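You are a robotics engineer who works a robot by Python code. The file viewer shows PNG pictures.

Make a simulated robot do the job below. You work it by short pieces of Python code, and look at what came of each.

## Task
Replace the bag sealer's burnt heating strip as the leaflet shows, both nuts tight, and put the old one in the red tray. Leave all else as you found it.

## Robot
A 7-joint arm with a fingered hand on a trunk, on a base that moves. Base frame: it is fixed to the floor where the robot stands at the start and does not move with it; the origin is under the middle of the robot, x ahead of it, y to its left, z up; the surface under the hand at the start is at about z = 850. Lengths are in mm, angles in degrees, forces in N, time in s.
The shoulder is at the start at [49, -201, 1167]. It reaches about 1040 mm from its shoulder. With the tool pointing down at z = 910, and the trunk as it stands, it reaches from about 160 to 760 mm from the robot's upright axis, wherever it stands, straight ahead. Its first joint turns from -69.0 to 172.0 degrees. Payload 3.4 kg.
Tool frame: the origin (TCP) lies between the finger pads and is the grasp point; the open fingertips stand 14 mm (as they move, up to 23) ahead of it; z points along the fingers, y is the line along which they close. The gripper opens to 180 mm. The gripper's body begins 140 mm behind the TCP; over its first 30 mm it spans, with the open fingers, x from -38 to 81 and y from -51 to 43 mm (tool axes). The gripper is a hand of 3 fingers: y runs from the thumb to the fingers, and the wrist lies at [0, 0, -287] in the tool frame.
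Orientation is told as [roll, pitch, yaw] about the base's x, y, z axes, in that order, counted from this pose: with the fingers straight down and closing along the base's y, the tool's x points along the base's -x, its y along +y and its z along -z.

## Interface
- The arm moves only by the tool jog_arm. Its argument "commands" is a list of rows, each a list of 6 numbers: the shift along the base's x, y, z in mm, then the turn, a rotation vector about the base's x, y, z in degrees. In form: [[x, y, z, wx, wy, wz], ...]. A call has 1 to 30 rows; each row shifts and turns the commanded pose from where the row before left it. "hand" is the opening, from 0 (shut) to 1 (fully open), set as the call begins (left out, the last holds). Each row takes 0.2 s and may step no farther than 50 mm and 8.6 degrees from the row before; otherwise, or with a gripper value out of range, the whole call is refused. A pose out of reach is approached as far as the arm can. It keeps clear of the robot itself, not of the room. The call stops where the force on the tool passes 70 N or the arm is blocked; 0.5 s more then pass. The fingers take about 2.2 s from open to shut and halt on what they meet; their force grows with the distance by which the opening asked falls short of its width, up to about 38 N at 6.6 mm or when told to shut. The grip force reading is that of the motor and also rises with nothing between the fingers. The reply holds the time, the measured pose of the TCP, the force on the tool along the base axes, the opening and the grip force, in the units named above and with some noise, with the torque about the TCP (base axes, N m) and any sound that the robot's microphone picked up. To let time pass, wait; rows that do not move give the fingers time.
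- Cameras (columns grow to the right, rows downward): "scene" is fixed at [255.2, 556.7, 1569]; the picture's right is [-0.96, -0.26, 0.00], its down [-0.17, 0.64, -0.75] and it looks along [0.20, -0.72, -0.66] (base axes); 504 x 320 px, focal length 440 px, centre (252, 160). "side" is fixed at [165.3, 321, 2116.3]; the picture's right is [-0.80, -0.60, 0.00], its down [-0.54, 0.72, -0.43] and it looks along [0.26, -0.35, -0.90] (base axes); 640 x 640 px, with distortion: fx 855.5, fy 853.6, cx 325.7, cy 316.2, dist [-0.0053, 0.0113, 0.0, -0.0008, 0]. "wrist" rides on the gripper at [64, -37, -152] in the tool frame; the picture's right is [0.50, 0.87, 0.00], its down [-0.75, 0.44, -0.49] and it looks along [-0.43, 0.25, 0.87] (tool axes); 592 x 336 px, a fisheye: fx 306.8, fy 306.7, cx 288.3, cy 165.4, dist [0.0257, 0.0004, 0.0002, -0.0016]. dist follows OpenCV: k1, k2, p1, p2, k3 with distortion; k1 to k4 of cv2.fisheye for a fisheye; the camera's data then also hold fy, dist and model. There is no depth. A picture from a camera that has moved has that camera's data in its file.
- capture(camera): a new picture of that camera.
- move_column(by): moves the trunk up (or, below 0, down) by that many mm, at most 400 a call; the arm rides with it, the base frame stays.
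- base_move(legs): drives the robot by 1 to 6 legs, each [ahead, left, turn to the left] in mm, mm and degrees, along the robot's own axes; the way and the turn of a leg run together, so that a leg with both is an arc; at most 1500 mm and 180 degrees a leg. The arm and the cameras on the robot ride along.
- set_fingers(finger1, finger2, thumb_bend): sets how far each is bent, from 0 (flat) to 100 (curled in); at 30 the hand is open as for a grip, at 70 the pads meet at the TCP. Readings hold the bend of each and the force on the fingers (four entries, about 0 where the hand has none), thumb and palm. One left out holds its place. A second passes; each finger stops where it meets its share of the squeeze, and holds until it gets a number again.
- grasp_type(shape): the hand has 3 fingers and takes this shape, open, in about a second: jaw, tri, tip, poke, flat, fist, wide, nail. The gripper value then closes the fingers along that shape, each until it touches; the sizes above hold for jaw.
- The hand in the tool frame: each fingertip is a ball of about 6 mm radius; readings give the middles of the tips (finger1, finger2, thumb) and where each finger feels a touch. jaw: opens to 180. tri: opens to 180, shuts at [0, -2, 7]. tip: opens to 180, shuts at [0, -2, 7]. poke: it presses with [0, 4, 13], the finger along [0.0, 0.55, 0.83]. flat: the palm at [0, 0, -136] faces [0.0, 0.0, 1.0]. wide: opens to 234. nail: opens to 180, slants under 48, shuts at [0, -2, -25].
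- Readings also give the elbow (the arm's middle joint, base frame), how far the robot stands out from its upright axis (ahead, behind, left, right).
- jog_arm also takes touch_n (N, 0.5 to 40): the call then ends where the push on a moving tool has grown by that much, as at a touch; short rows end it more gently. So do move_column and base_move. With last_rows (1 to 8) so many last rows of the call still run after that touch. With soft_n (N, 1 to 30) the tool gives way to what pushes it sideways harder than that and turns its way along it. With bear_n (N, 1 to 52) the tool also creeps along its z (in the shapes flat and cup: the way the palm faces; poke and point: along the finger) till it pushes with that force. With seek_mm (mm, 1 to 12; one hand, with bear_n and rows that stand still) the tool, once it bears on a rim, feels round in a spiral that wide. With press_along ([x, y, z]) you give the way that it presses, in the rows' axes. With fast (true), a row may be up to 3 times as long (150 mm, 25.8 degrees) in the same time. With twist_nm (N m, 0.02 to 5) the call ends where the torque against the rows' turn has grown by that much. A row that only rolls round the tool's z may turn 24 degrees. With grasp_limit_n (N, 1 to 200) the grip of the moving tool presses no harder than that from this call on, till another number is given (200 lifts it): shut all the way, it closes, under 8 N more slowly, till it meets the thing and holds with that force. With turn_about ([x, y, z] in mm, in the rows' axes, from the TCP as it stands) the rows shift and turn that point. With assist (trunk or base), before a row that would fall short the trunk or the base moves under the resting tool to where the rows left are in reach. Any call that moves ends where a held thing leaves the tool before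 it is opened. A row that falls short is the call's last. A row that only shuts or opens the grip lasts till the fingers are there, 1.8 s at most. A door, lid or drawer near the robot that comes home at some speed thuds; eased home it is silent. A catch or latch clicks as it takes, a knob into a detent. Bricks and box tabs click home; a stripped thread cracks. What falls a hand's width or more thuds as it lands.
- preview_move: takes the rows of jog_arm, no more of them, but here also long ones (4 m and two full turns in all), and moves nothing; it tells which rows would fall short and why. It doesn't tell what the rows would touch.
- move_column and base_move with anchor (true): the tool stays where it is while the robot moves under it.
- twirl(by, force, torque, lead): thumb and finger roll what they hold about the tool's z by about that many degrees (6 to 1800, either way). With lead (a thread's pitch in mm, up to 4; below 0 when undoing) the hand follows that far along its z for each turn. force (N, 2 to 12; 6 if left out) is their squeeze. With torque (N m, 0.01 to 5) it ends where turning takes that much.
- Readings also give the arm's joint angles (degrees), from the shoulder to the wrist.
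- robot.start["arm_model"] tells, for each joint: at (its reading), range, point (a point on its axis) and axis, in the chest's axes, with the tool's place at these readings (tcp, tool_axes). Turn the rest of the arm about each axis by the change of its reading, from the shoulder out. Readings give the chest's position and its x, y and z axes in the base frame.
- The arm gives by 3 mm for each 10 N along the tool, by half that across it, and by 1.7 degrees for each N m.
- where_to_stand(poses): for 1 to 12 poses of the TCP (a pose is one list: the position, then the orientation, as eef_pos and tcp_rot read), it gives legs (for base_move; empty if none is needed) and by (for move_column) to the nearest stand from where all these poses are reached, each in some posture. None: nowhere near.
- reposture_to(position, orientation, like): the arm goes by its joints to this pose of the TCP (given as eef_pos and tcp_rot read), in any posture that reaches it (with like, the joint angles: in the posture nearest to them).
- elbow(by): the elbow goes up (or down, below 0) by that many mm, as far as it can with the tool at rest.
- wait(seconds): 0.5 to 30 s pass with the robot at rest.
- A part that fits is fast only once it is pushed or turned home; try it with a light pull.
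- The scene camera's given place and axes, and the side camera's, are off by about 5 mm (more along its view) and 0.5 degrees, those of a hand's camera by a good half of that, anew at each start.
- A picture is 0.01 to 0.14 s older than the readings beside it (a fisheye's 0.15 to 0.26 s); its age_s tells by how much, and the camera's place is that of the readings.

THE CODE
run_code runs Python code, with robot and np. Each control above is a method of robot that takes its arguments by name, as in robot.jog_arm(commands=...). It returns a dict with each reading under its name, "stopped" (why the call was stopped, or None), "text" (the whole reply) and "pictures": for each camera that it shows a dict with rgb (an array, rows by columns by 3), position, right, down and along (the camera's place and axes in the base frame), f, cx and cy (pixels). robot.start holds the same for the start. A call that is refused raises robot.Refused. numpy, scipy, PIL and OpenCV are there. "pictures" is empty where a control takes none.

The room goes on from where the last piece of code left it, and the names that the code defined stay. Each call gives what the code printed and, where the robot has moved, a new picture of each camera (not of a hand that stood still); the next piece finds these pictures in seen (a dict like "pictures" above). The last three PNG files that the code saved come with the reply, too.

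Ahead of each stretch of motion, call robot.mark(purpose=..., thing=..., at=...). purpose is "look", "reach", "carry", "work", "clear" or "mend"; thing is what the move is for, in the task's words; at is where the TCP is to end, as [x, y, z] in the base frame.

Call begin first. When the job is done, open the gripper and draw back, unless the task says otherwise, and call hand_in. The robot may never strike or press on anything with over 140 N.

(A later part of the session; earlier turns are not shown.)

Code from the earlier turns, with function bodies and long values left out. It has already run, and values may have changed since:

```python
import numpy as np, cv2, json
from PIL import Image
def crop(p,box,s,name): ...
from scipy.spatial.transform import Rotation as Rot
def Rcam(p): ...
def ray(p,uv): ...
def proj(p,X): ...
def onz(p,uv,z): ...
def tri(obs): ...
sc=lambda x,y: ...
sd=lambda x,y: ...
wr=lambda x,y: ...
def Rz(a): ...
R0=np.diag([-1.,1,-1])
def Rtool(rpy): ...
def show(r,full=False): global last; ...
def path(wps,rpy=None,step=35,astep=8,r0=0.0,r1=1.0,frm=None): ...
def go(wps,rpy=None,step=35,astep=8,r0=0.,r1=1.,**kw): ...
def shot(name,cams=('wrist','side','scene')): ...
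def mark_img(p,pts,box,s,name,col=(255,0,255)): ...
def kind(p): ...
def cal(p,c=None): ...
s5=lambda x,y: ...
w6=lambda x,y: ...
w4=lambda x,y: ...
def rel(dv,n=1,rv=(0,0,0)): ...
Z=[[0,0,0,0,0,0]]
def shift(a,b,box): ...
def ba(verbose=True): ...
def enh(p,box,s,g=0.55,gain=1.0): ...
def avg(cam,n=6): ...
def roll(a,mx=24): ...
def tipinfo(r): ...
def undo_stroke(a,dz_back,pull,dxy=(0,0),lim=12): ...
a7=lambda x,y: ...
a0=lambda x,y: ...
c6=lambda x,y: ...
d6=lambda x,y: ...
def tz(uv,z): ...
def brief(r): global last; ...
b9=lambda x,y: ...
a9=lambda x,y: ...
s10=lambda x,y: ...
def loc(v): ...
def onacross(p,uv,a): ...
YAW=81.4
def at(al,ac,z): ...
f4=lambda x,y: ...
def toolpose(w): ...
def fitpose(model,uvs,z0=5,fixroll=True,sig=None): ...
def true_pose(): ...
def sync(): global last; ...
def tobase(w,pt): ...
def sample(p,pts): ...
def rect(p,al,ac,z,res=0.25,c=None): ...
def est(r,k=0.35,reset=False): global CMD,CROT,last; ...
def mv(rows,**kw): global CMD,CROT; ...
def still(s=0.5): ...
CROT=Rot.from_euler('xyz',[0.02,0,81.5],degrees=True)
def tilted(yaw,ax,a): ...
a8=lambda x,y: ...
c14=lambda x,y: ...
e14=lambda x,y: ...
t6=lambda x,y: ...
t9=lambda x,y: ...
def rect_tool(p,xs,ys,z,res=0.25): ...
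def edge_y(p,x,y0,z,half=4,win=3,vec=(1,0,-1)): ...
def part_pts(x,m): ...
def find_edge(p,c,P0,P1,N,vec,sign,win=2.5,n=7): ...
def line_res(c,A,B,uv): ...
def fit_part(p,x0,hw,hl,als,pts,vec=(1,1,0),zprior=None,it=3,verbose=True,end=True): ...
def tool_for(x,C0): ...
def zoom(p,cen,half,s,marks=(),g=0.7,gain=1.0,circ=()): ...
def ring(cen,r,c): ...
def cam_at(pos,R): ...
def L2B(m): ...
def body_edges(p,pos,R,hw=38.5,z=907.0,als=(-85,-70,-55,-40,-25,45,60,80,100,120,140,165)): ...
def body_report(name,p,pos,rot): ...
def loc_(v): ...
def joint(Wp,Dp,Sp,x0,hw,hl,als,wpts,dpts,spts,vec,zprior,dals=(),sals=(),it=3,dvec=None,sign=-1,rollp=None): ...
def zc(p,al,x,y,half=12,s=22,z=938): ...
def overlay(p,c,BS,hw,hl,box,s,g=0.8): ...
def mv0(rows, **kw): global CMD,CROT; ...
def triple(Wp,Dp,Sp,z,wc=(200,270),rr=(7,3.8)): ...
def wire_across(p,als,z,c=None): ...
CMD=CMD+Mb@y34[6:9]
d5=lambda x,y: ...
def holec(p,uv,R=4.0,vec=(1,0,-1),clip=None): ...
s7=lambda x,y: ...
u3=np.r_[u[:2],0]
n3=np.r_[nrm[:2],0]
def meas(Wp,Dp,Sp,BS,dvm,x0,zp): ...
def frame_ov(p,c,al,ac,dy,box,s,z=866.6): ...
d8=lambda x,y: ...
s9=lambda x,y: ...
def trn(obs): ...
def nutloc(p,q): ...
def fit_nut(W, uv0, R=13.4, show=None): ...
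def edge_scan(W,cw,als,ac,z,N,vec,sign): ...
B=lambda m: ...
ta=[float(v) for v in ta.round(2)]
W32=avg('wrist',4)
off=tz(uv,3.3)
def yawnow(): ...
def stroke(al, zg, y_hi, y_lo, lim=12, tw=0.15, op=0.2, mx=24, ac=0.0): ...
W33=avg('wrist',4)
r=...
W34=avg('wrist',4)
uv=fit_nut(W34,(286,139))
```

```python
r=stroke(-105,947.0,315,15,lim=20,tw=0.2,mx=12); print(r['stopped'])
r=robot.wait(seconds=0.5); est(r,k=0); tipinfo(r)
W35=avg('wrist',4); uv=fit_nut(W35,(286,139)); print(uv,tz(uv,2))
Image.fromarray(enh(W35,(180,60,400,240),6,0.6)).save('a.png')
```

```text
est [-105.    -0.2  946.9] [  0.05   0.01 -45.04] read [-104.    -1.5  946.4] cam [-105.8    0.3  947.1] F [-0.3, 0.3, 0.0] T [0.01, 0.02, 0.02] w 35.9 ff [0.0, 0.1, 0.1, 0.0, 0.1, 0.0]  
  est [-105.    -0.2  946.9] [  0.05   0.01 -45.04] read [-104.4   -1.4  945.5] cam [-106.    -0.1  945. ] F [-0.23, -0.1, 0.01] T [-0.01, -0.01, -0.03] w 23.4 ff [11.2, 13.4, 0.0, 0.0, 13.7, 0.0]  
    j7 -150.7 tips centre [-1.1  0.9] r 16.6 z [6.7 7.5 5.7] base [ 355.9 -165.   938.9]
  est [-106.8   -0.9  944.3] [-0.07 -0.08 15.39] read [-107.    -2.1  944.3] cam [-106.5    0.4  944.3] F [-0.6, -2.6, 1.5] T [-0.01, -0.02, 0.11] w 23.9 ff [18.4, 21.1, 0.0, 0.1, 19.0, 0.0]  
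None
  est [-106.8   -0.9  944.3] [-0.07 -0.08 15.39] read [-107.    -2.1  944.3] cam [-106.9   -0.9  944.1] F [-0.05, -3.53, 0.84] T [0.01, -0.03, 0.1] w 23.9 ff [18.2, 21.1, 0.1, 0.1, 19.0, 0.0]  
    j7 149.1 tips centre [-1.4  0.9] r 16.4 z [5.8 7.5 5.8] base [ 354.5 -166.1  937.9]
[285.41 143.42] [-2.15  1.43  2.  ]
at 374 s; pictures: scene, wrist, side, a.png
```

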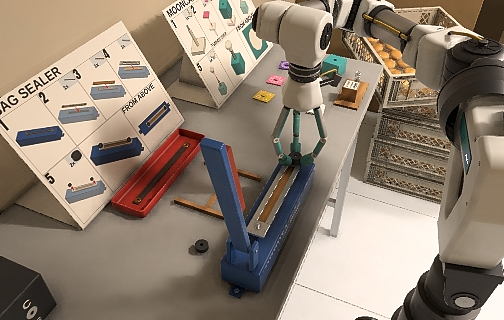

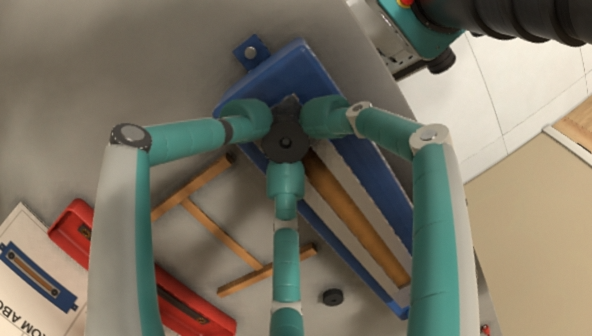

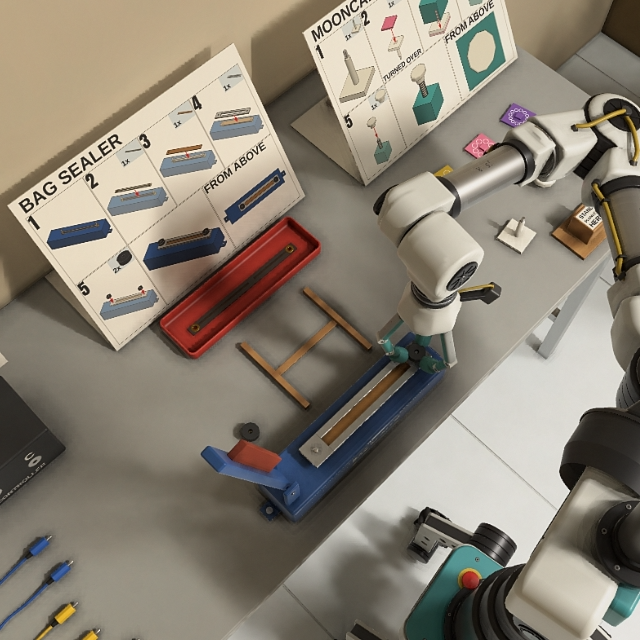

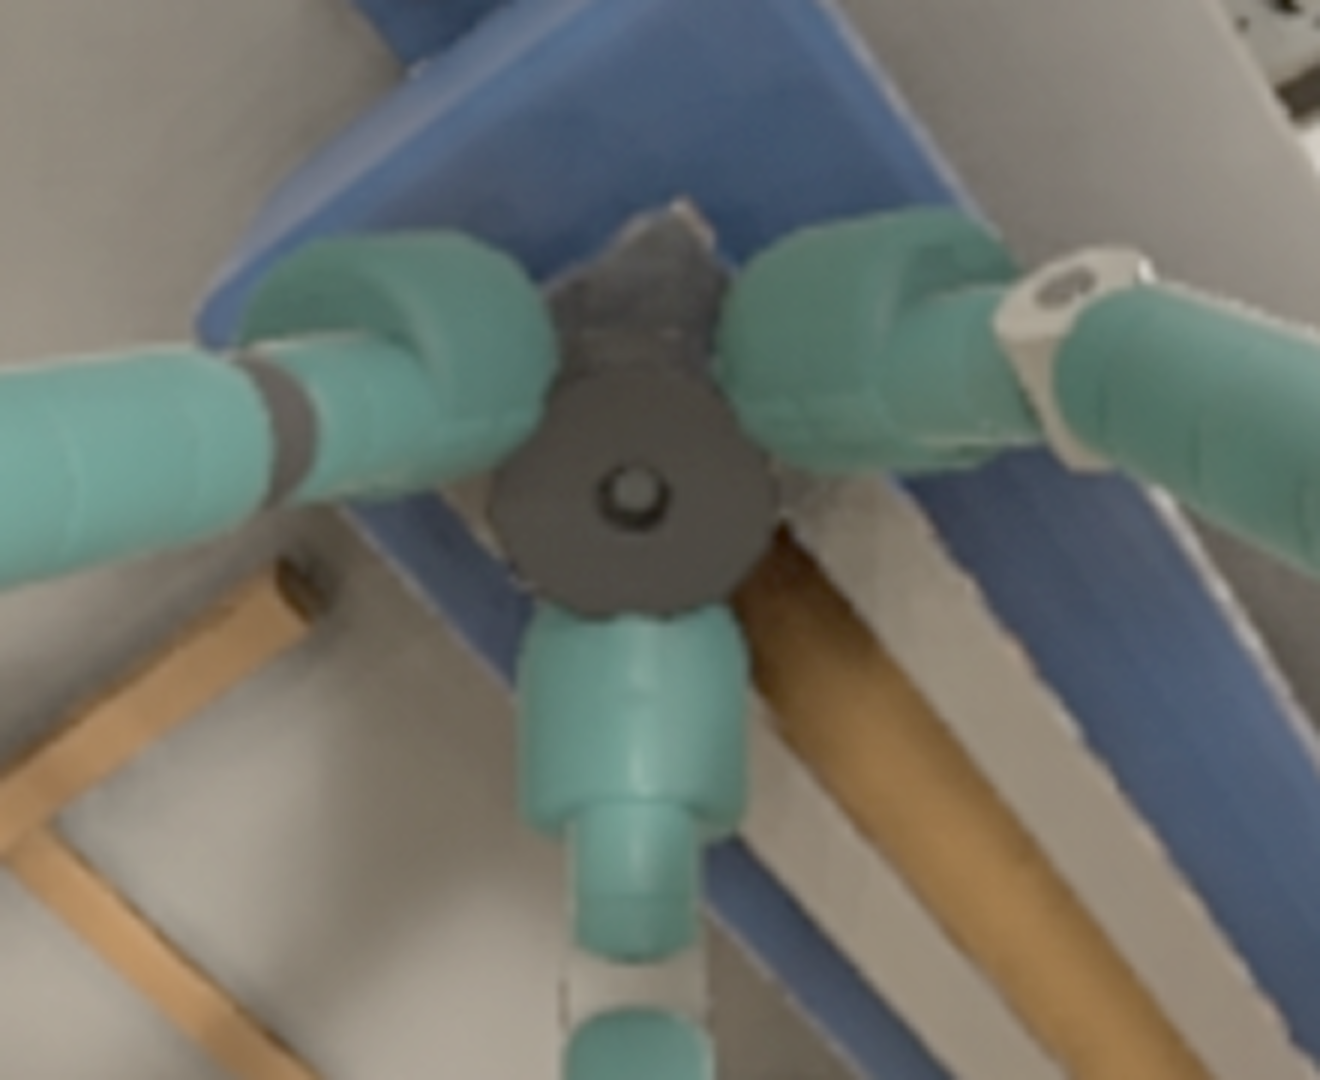

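```python
dv=at(-105,0,946.6)-CMD
lev=(Rot.from_euler('z',yawnow(),degrees=True)*CROT.inv()).as_rotvec(degrees=True)
r=mv(Z*2+[list(np.r_[dv/2,lev[0]/2,lev[1]/2,8])]*2+roll(150-16),hand=0.2)
r=mv0(Z*6,hand=0,grasp_limit_n=24); tipinfo(r)
Wa=avg('wrist',3); y0=yawnow()
r=robot.jog_arm(commands=roll(-144,6),twist_nm=0.28); est(r,reset=True); tipinfo(r); print('turned',y0-yawnow(),r['stopped'])
r=robot.wait(seconds=0.5); est(r,k=0)
Wb=avg('wrist',3)
Image.fromarray(np.hstack([enh(w,(235,95,340,190),7,0.55) for w in (Wa,Wb)])).save('a.png')
```

```text
est [-104.4   -0.9  946.5] [  0.01  -0.09 165.27] read [-103.3   -1.   946.7] cam [-103.5   -3.9  946.1] F [-0.3, -0.6, -0.9] T [0.02, 0.02, 0.0] w 37.2 ff [0.0, 0.0, 0.0, 0.0, 0.0, 0.0]  
  est [-104.4   -0.9  946.5] [  0.01  -0.09 165.27] read [-102.9   -0.9  946.2] cam [-104.2   -3.7  945.6] F [-0.4, 0.59, -0.06] T [-0.05, 0.02, 0.03] w 21.5 ff [24.0, 20.9, 0.1, 0.0, 22.0, 0.1]  
    j7 -0.6 tips centre [1.3 2.3] r 15.8 z [7.5 7.7 6.6] base [ 355.8 -165.9  938.9]
  est [-101.2    0.9  946.1] [ -0.11  -0.04 103.12] read [-101.7    0.8  946.5] cam [-100.7    1.   945.6] F [2.1, 2.6, -0.8] T [-0.05, 0.07, 0.24] w 21.5 ff [27.2, 23.3, 0.0, 0.1, 24.1, 0.0] stopped in row 12: the torque grew by the amount asked; the  
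    j7 61.0 tips centre [1.6 2. ] r 15.5 z [7.5 6.9 6.6] base [ 355.5 -164.5  939.5]
turned 62.15578378141227 stopped in row 12: the torque grew by the amount asked; the commanded pose is now the measured one
  est [-101.2    0.9  946.1] [ -0.11  -0.04 103.12] read [-101.7    0.9  946.5] cam [-100.7    1.1  945.6] F [1.54, 2.29, 0.23] T [-0.06, 0.06, 0.31] w 21.5 ff [27.3, 23.6, 0.0, 0.0, 23.9, 0.0]
at 384 s; pictures: scene, wrist, side, a.png
```

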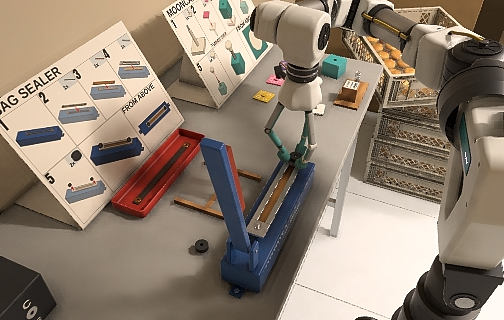

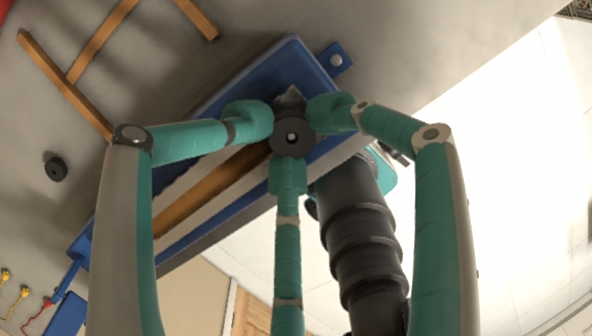

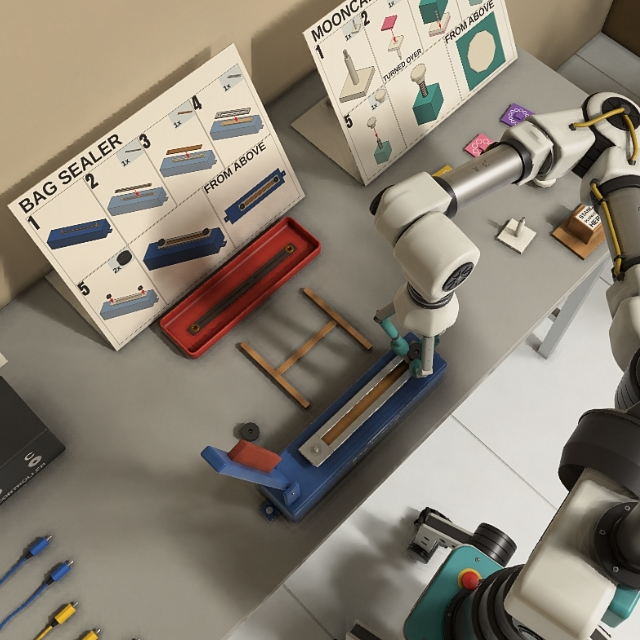

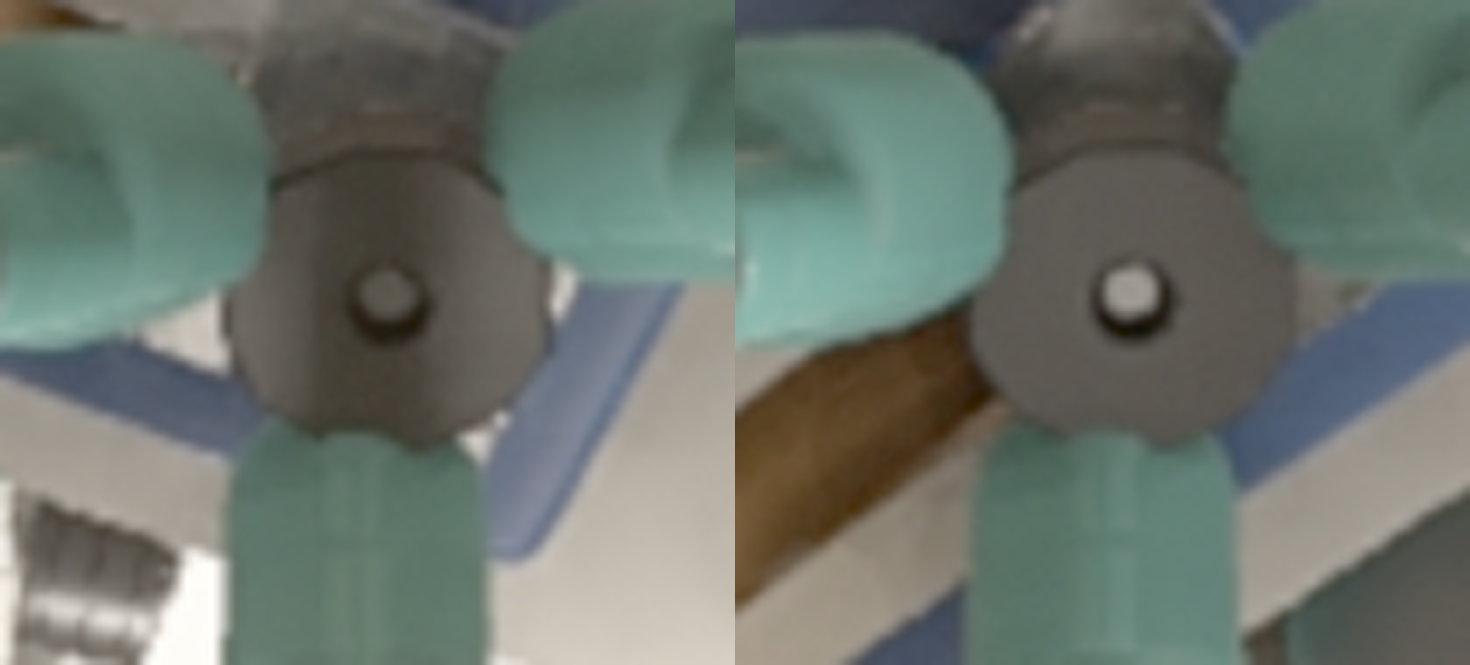

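```python
y0=yawnow(); ta=[float(v) for v in (CROT.as_matrix()@R0@np.r_[1.8,2.6,0]).round(2)]
r=robot.jog_arm(commands=roll(-32,4),twist_nm=0.14,turn_about=ta); est(r,reset=True); tipinfo(r); print('turned',y0-yawnow(),r['stopped'])
r=robot.wait(seconds=0.5); est(r,k=0); print(r['text'][-120:])
Wc=avg('wrist',3)
Image.fromarray(np.hstack([enh(w,(235,95,340,190),7,0.55) for w in (Wb,Wc)])).save('a.png')
```

```text
est [-102.3    2.5  944.9] [ 0.17  0.26 85.52] read [-102.4    2.4  944.7] cam [-102.2    2.5  945.1] F [2.5, 2.5, 0.5] T [-0.03, 0.06, 0.37] w 21.4 ff [28.7, 23.7, 0.1, 0.0, 23.8, 0.0] stopped in row 6: the torque grew by the amount asked; the c 
    j7 78.4 tips centre [2.6 2.3] r 15.9 z [7.2 6.9 6.6] base [ 356.1 -165.9  937.8]
turned 17.603087681482123 stopped in row 6: the torque grew by the amount asked; the commanded pose is now the measured one
  est [-102.3    2.5  944.9] [ 0.17  0.26 85.52] read [-102.5    2.3  944.7] cam [-102.2    2.4  945.1] F [1.66, 1.52, 0.2] T [0.0, 0.01, 0.37] w 21.5 ff [28.7, 23.6, 0.0, 0.0, 23.7, 0.0]  
st position: [31.2, -5.0, 1171.1]
chest axes: [[0.9953, 0.0004, -0.0969], [0.0, 1.0, 0.0039], [0.0969, -0.0039, 0.9953]]
at 386 s; pictures: scene, wrist, side, a.png
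```

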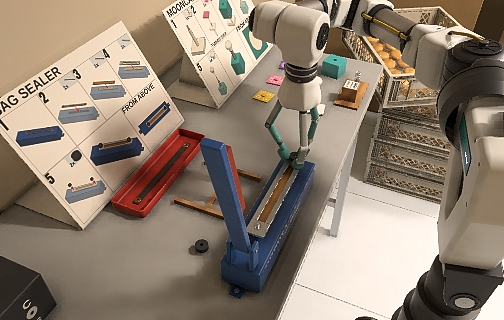

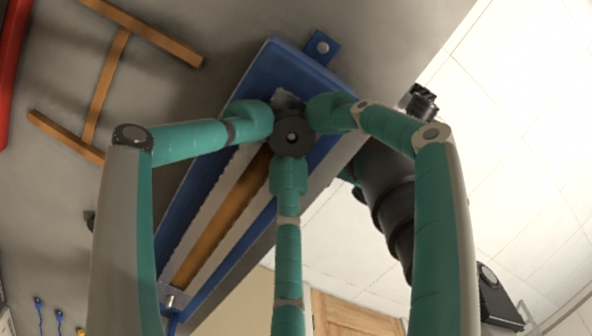

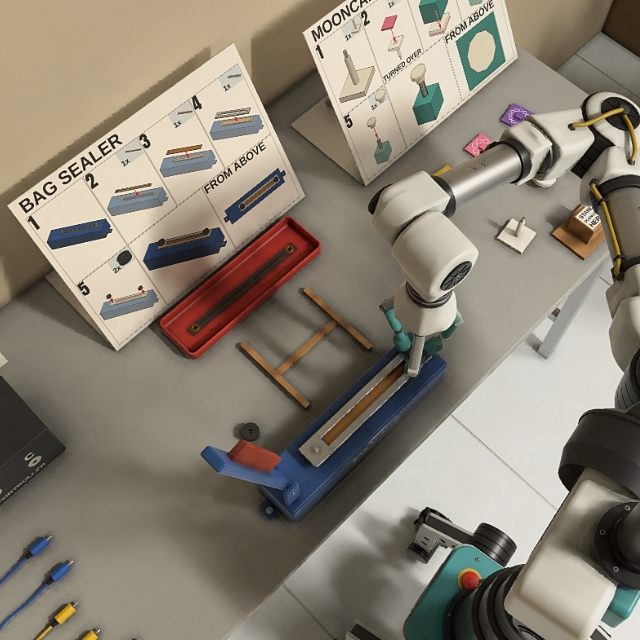

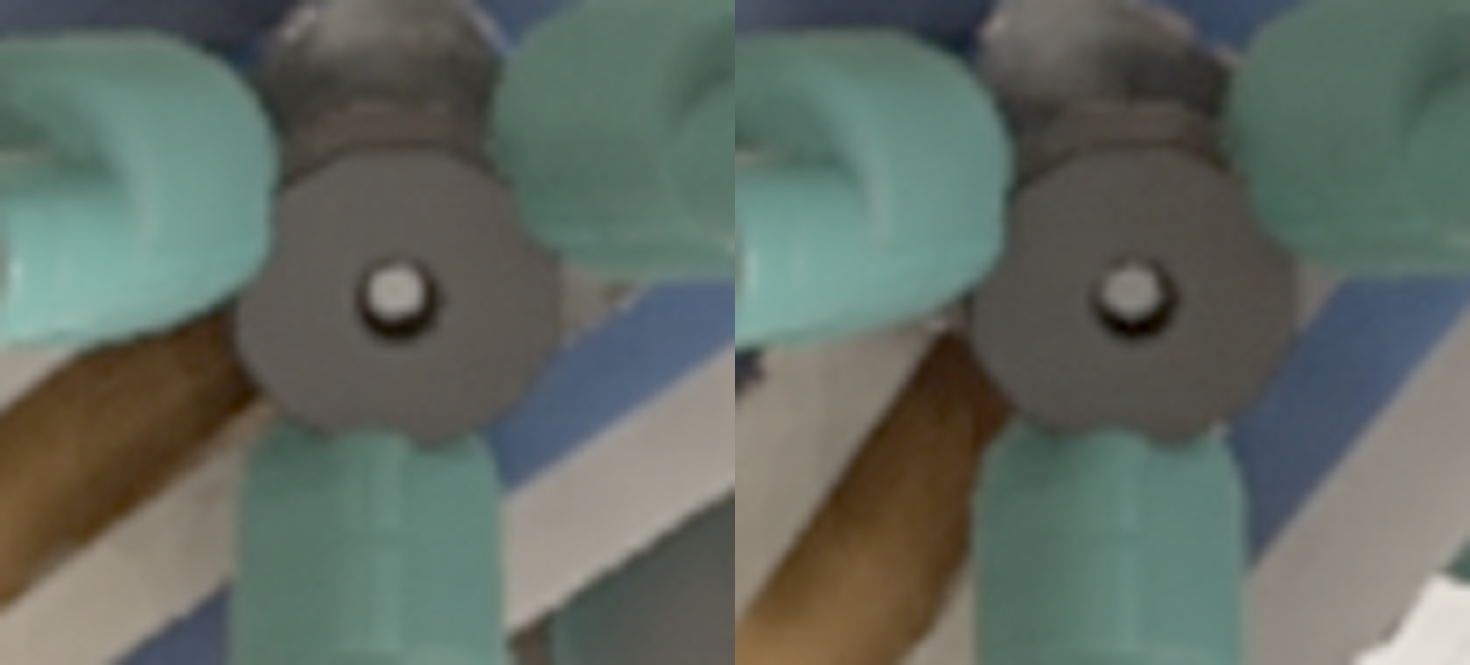

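```python
robot.mark(purpose='clear',thing='nut',at=[float(v) for v in at(-104,2,972).round(1)])
r=mv(Z*3,hand=0.22)
na=np.array([497.4,61.2,869.8])
r=mv(rel(at(-104,1,968)-CMD,2))
robot.mark(purpose='reach',thing='nut',at=[float(v) for v in na])
rows=path([at(-20,55,978),at(120,108,950),np.r_[na[:2],925],np.r_[na[:2],897]],rpy=[0,0,YAW],step=38)
print(len(rows))
r=mv(rows+Z)
W=still(); W36=avg('wrist',4); D36=avg('side',8); S36=avg('scene',8)
cw=cam_at(CMD,CROT.as_matrix()@R0)
im=enh(W36,(180,60,400,240),6,0.7).copy()
for rr in (13.4,3.5): cv2.polylines(im,[np.round((ring(np.r_[na[:2],866.3],rr,cw)-(180,60))*6*16).astype(np.int32)],True,(0,255,0),1,cv2.LINE_AA,4)
Image.fromarray(im).save('a.png')
Image.fromarray(enh(D36,(290,300,470,480),6,0.8)).save('b.png')
Image.fromarray(enh(S36,(235,130,335,260),8,0.8)).save('c.png')
```

```text
est [-102.5    2.3  944.9] [ 0.14  0.23 85.3 ] read [-103.     2.1  944.5] cam [-102.6    1.8  945. ] F [0.72, 0.61, 0.3] T [-0.04, 0.02, 0.02] w 40.8 ff [0.1, 0.0, 0.1, 0.1, 0.1, 0.1]  
  est [-103.8    1.   968.4] [ 0.13  0.19 85.14] read [-103.8    1.7  970. ] cam [-103.3    0.3  968.5] F [-0.1, -0.3, 0.1] T [-0.01, -0.02, 0.01] w 40.8 ff [0.0, 0.0, 0.1, 0.0, 0.0, 0.0]  
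11
  est [140.5 105.3 897.2] [-0.06  0.1  81.38] read [140.5 103.7 897.8] cam [140.7 104.2 897.2] F [-0.3, -0.1, -0.1] T [-0.02, 0.02, 0.02] w 40.9 ff [0.0, 0.1, 0.0, 0.0, 0.1, 0.0]  
  est [140.5 105.3 897.2] [-0.06  0.1  81.38] read [140.1 103.5 897.7] cam [140.4 104.1 897.1] F [-0.01, 0.11, 0.13] T [0.0, 0.02, 0.01] w 40.9 ff [0.1, 0.0, 0.0, 0.0, 0.1, 0.0]
at 392 s; pictures: scene, wrist, side, a.png, b.png, c.png
```

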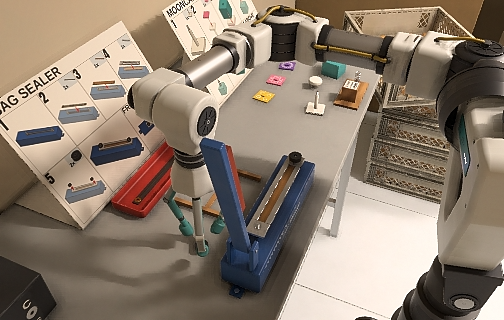

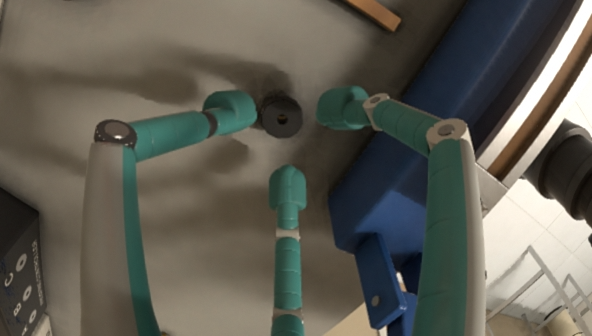

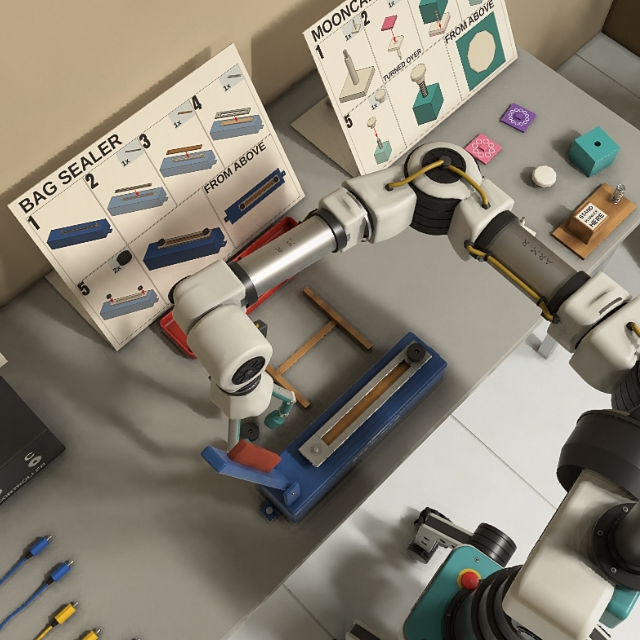

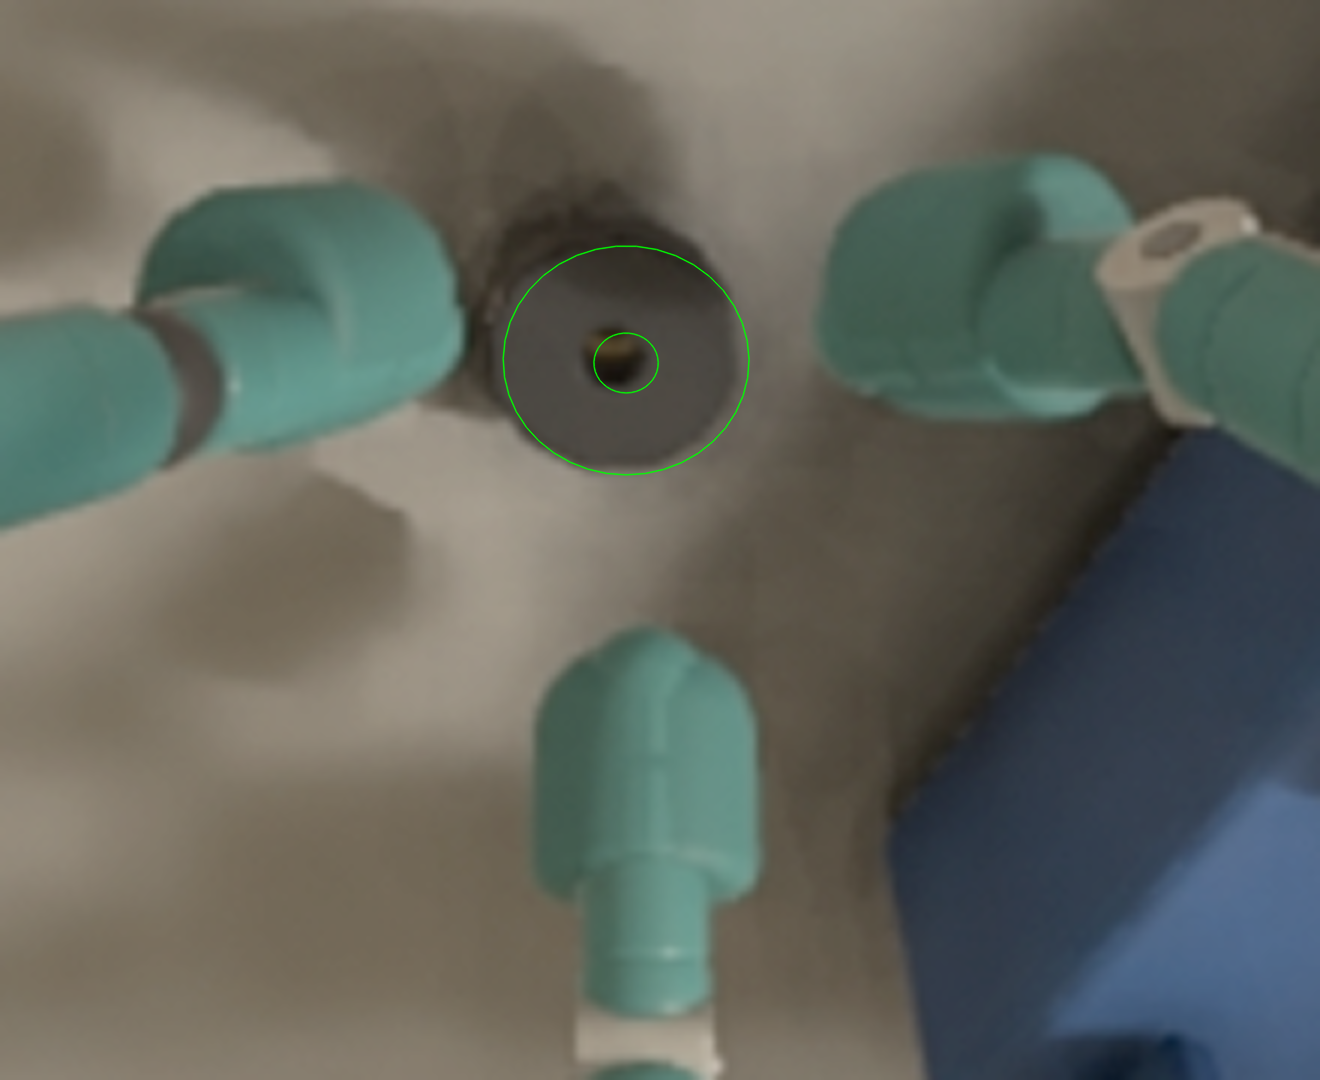

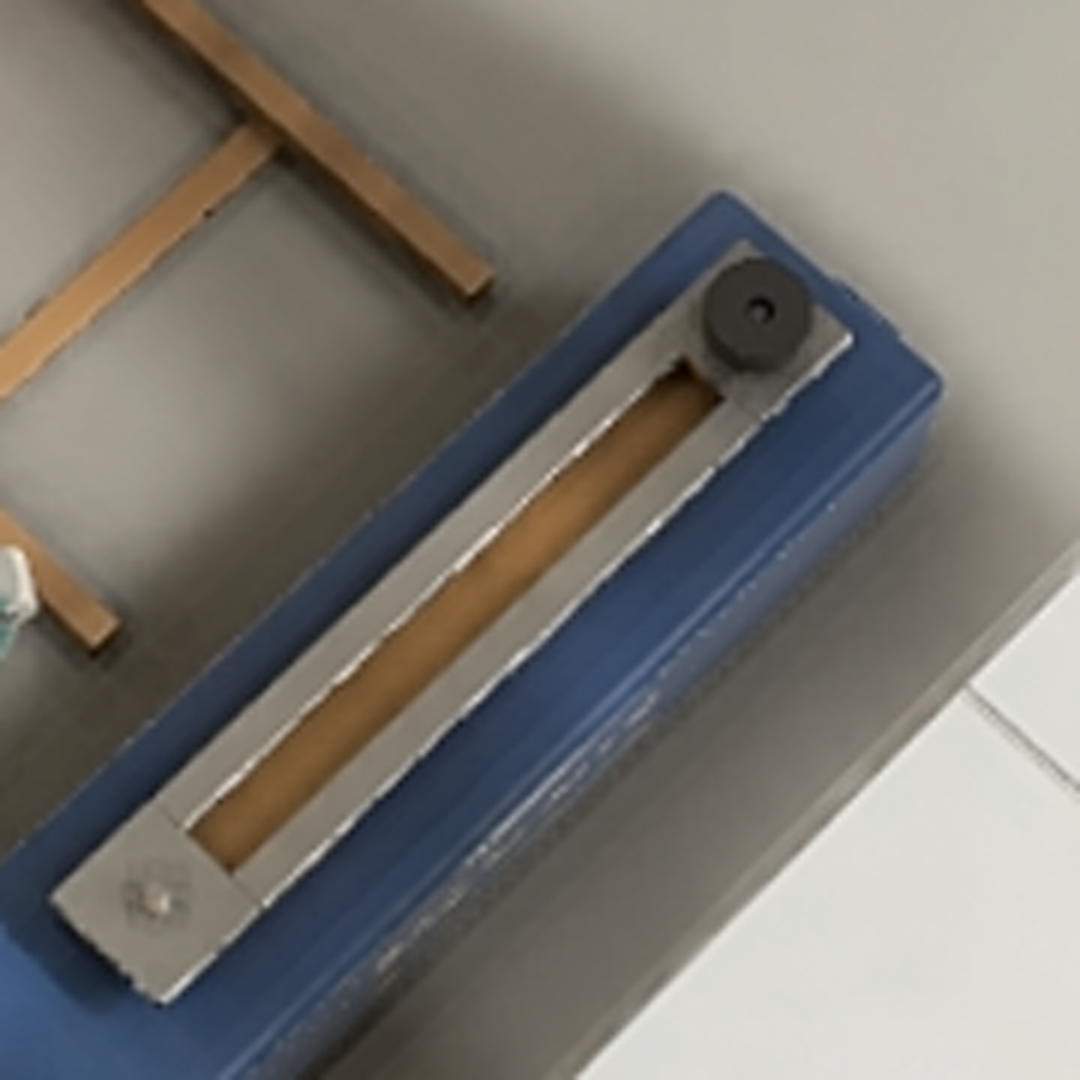

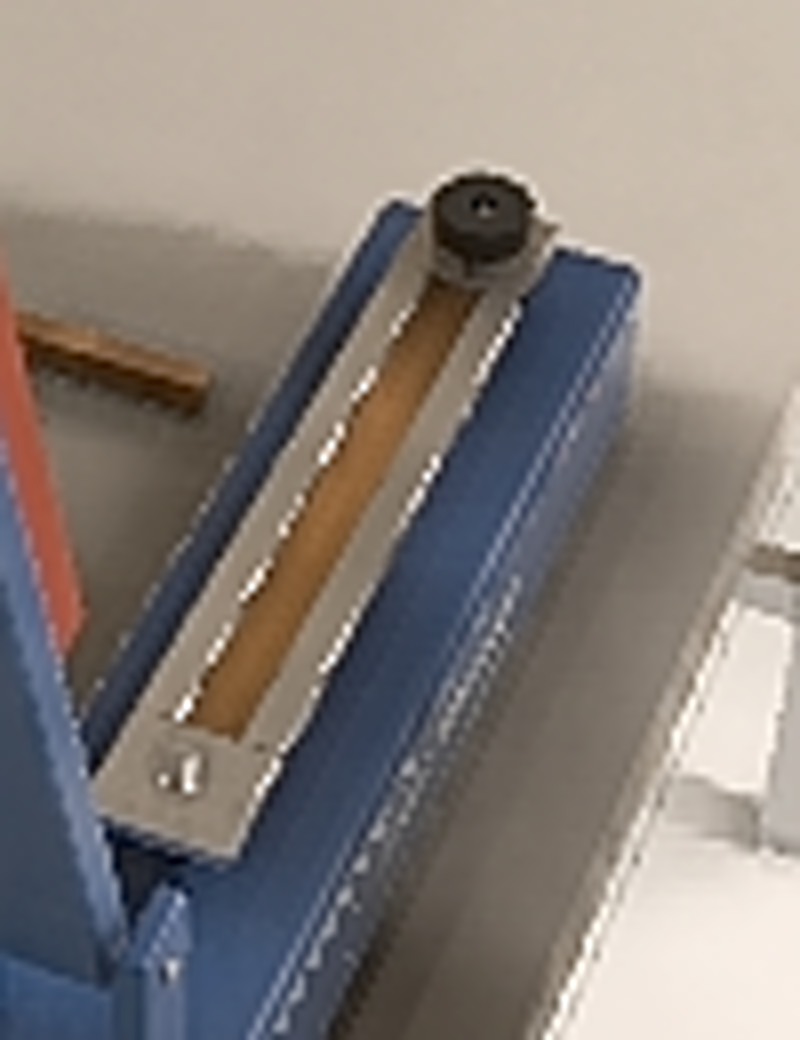

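```python
q=onz(cw,w6(616,356),866.3); print(loc_(q),loc_(CMD))
tgt=np.r_[q[:2],869.8]
r=mv0(rel(tgt-CMD,2)+Z)
r=mv0(Z*6,hand=0,grasp_limit_n=12); tipinfo(r); print(r.get('touch'))
W37=avg('wrist',4); uv=fit_nut(W37,(288,138)); off=tz(uv,3.3); print(uv,off)
Image.fromarray(enh(W37,(180,60,400,240),6,0.7)).save('a.png')
ok=min(r['finger forces'][k] for k in (0,1,4))>4 and np.hypot(*off[:2])<5
if ok:
    yaw1=120; R1=Rtool([0,0,yaw1]); P=at(105,0,0)-R1@np.r_[off[:2],0]; P[2]=966
    robot.mark(purpose='carry',thing='nut',at=[float(P[0].round(1)),float(P[1].round(1)),951.5])
    rows=path([np.r_[CMD[:2],915],at(106,70,970),at(103,18,972),P],rpy=[0,0,yaw1],step=22,r0=0.3,r1=0.85)
    print(len(rows))
    r=mv(rows+Z); tipinfo(r)
    still(); W38=avg('wrist',4); D38=avg('side',8); S38=avg('scene',8)
    uv=fit_nut(W38,uv); off=tz(uv,3.3); print(uv,off,'nut at',loc_(CMD+CROT.as_matrix()@R0@off))
    cw=cam_at(CMD,CROT.as_matrix()@R0)
    Image.fromarray(overlay(W38,cw,B,19,122,(150,0,450,300),4,0.7)).save('b.png')
    Image.fromarray(np.hstack([zoom(p,proj(cal(p),at(105,0,950)),24,12,circ=[ring(at(105,0,962.7),3.5,cal(p)),ring(at(105,0,941),3,cal(p))]) for p in (D38,S38)])).save('c.png')
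```

```text
[140.3  107.39 866.3 ] [140.53 105.34 897.18]
  est [140.3 107.4 869.8] [-0.06  0.1  81.38] read [138.7 106.8 870.3] cam [140.6 105.6 870.4] F [-0.3, 1.1, -0.2] T [0.02, 0.04, -0.03] w 40.9 ff [0.1, 0.0, 0.1, 0.0, 0.1, 0.0]  
  est [140.3 107.4 869.8] [-0.06  0.1  81.38] read [138.7 106.6 870. ] cam [140.5 105.4 870.2] F [-0.07, -0.1, -0.02] T [0.03, -0.02, 0.0] w 24.4 ff [9.5, 10.1, 0.0, 0.0, 11.7, 0.1]  
    j7 82.1 tips centre [ 0.6 -0.5] r 17.2 z [6.2 6.7 7.2] base [498.   58.7 863.3]
[[11.9, 6.3, 5.5], [-11.0, 7.6, 6.9], [-0.8, -12.6, 6.5]]
[285.99 136.62] [ 1.23 -0.11  3.3 ]
11
  est [105.8  -0.6 966.1] [  0.02  -0.12 119.94] read [105.6  -0.1 967.1] cam [105.8  -0.4 965.8] F [-0.3, -1.2, -0.7] T [0.0, -0.02, 0.01] w 23.7 ff [9.6, 10.6, 0.1, 0.1, 13.2, 0.1]  
    j7 60.2 tips centre [ 0.9 -0.7] r 17.1 z [6.2 6.6 7.2] base [388.2  42.2 960.4]
  est [105.8  -0.6 966.1] [  0.02  -0.12 119.94] read [105.7  -0.3 967. ] cam [105.9  -0.7 965.6] F [0.53, 0.01, -0.47] T [0.02, -0.01, 0.02] w 23.7 ff [9.6, 10.5, 0.1, 0.1, 13.1, 0.1]  
[284.96 137.05] [ 0.7  -0.49  3.3 ] nut at [105.6    0.16 962.85]
at 399 s; pictures: scene, wrist, side, a.png, b.png, c.png
```

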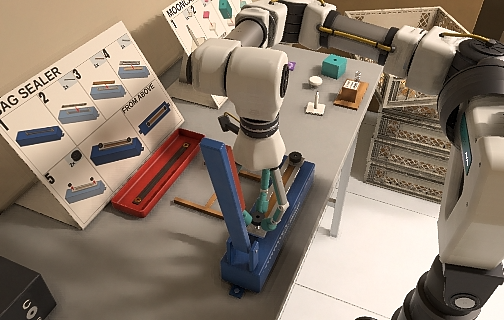

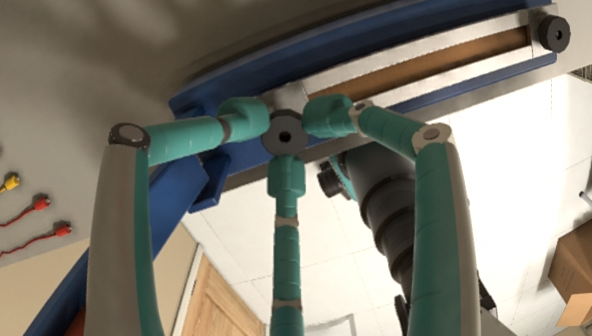

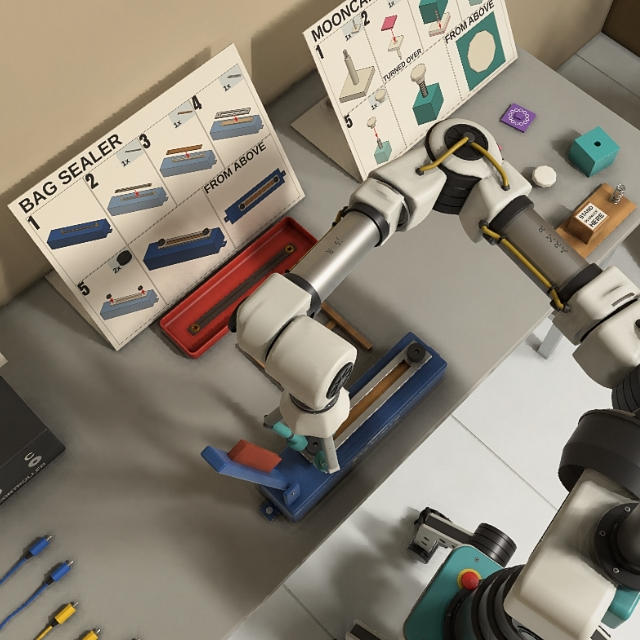

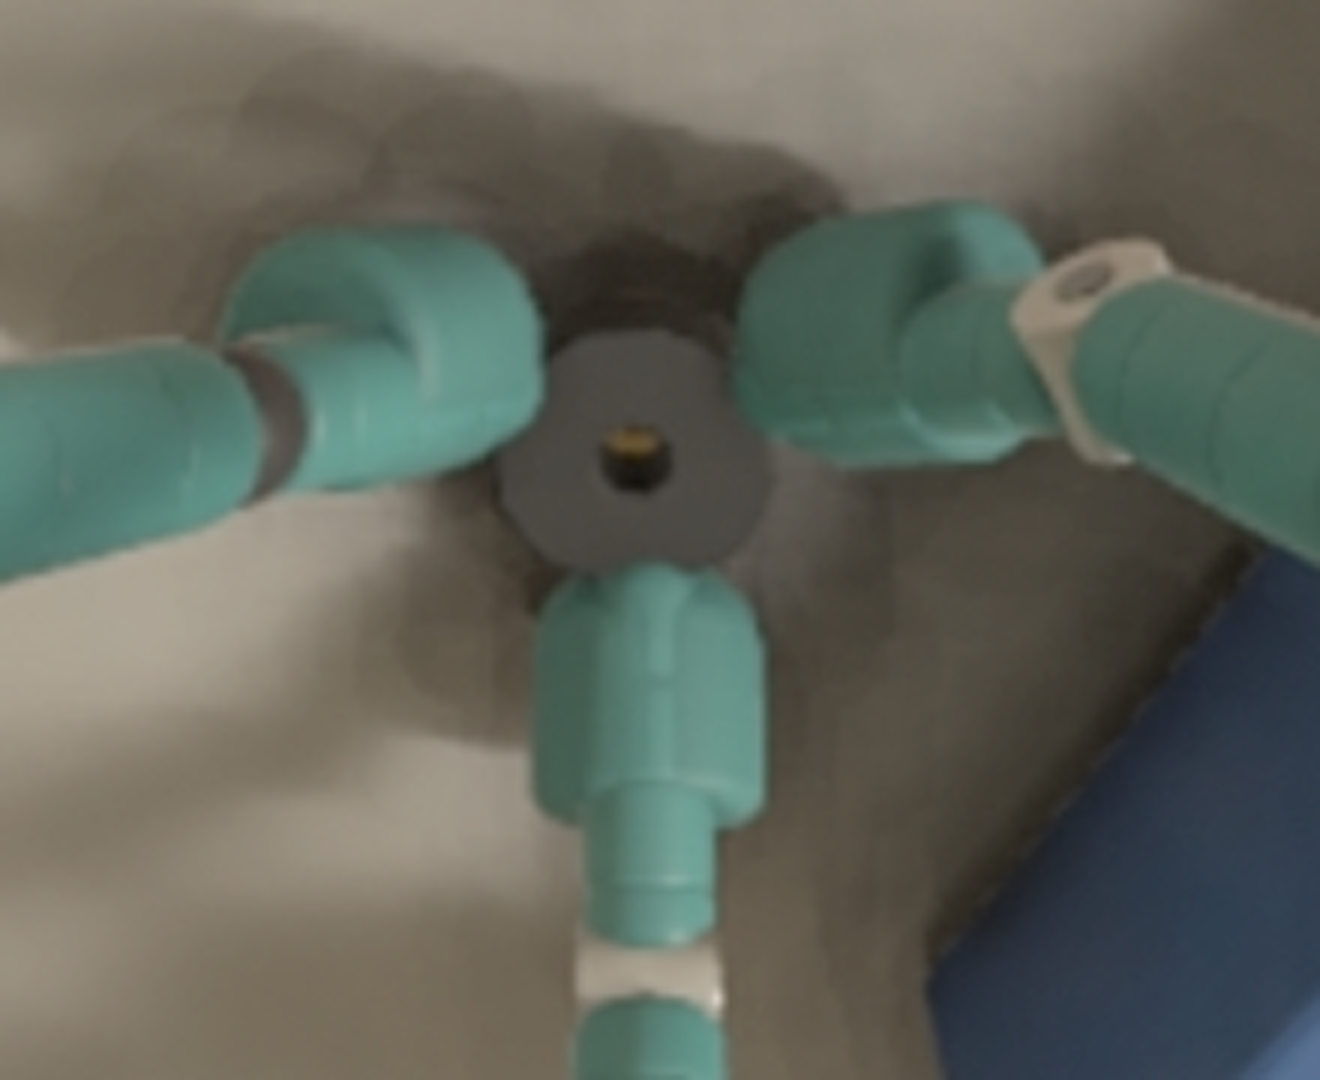

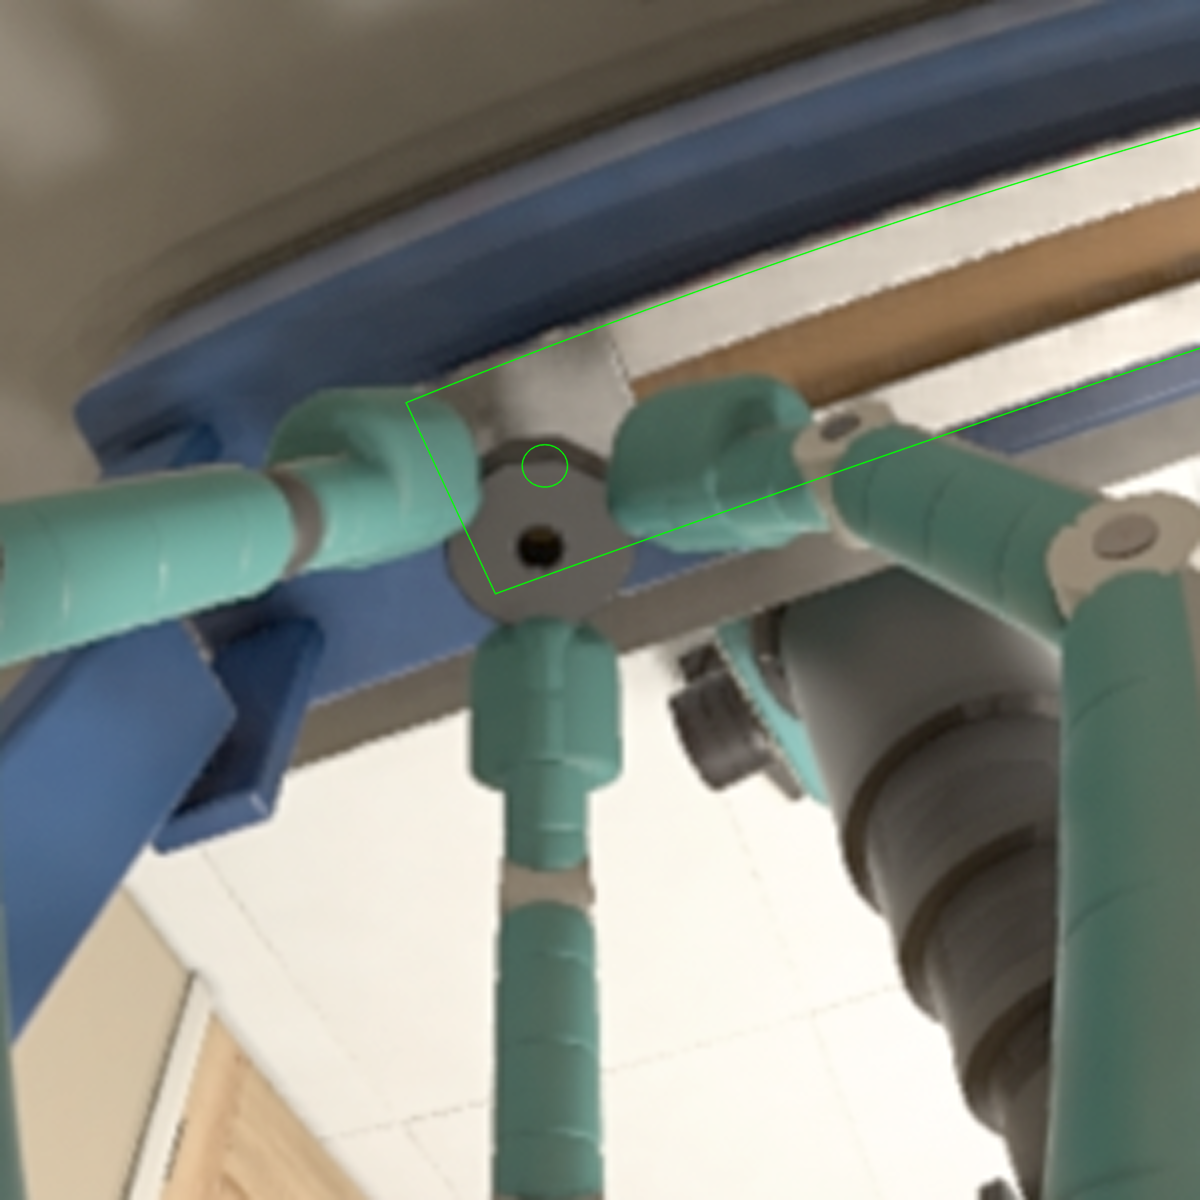

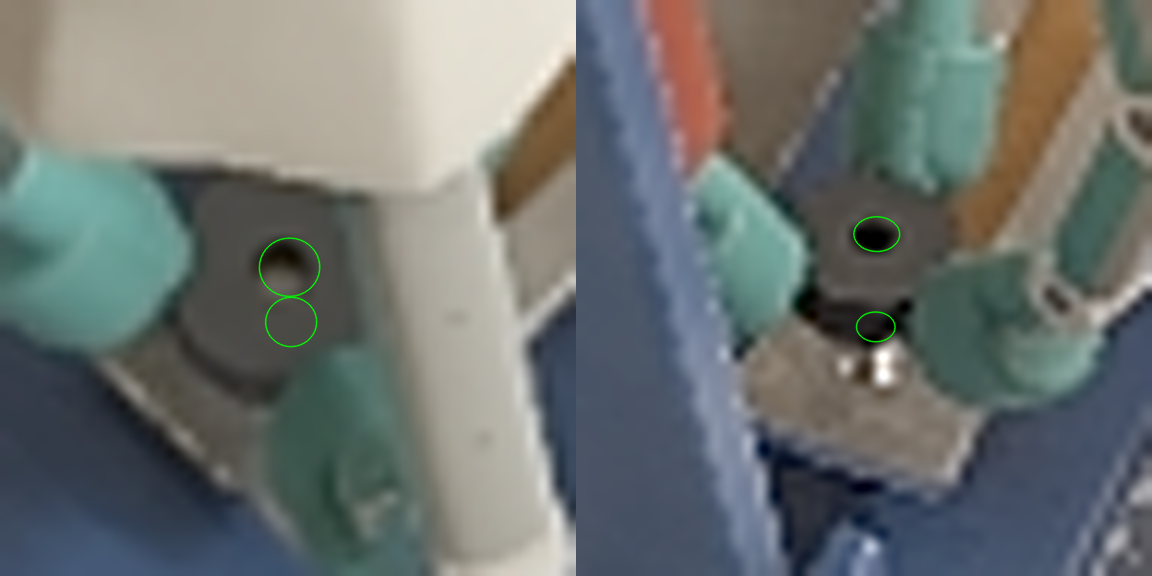

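```python
rows=[list(np.r_[-0.5*u3-0.2*n3+[0,0,-2],0,0,0])]+rel([0,0,-14],7)
r=mv0(rows+Z,touch_n=3)
W39=avg('wrist',3); uv=fit_nut(W39,uv); off=tz(uv,3.3); print(uv,off,'nut at',loc_(CMD+CROT.as_matrix()@R0@off), r['text'].split('\n')[14:17])
if CMD[2]<954:
    robot.mark(purpose='work',thing='nut',at=[float(v) for v in at(105,0,946).round(1)])
    r=robot.jog_arm(commands=roll(12-yawnow(),18)+Z,bear_n=3,twist_nm=0.2); est(r,reset=True); tipinfo(r); print([l for l in r['text'].split('\n') if 'allow' in l])
W40=avg('wrist',4)
Image.fromarray(np.hstack([enh(w,(225,85,350,200),6,0.6) for w in (W39,W40)])).save('a.png')
```

```text
est [105.7  -1.8 951.9] [  0.13  -0.43 119.84] read [105.1  -1.1 951.8] cam [106.3  -2.5 952. ] F [0.0, -0.3, 1.0] T [0.03, 0.02, 0.0] w 25.3 ff [9.2, 10.4, 0.0, 0.1, 13.0, 0.0] stopped in row 9: the force on the tool changed by as much a 
[284.81 136.7 ] [ 0.85 -0.67  3.3 ] nut at [105.45  -0.76 948.6 ] ["joints allow a turn about the tool's z of: [110.0, -230.0]", 'trunk travel left (down, up): [-279.0, 263.0]', 'robot x, y, heading: [1.4, -0.4, -0.0]']
  est [106.3  -0.4 951.9] [ 0.34 -0.13 11.98] read [106.3  -0.6 951.8] cam [106.4  -0.1 951.9] F [0.8, 2.7, 3.4] T [0.02, -0.01, -0.01] w 25.3 ff [9.2, 12.0, 0.0, 0.1, 13.3, 0.0]  
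    j7 168.0 tips centre [ 0.7 -0.8] r 17.0 z [6.4 6.6 5.8] base [386.3  42.5 945.5]
["joints allow a turn about the tool's z of: [0.0, -340.0]"]
at 403 s; pictures: scene, wrist, side, a.png
```

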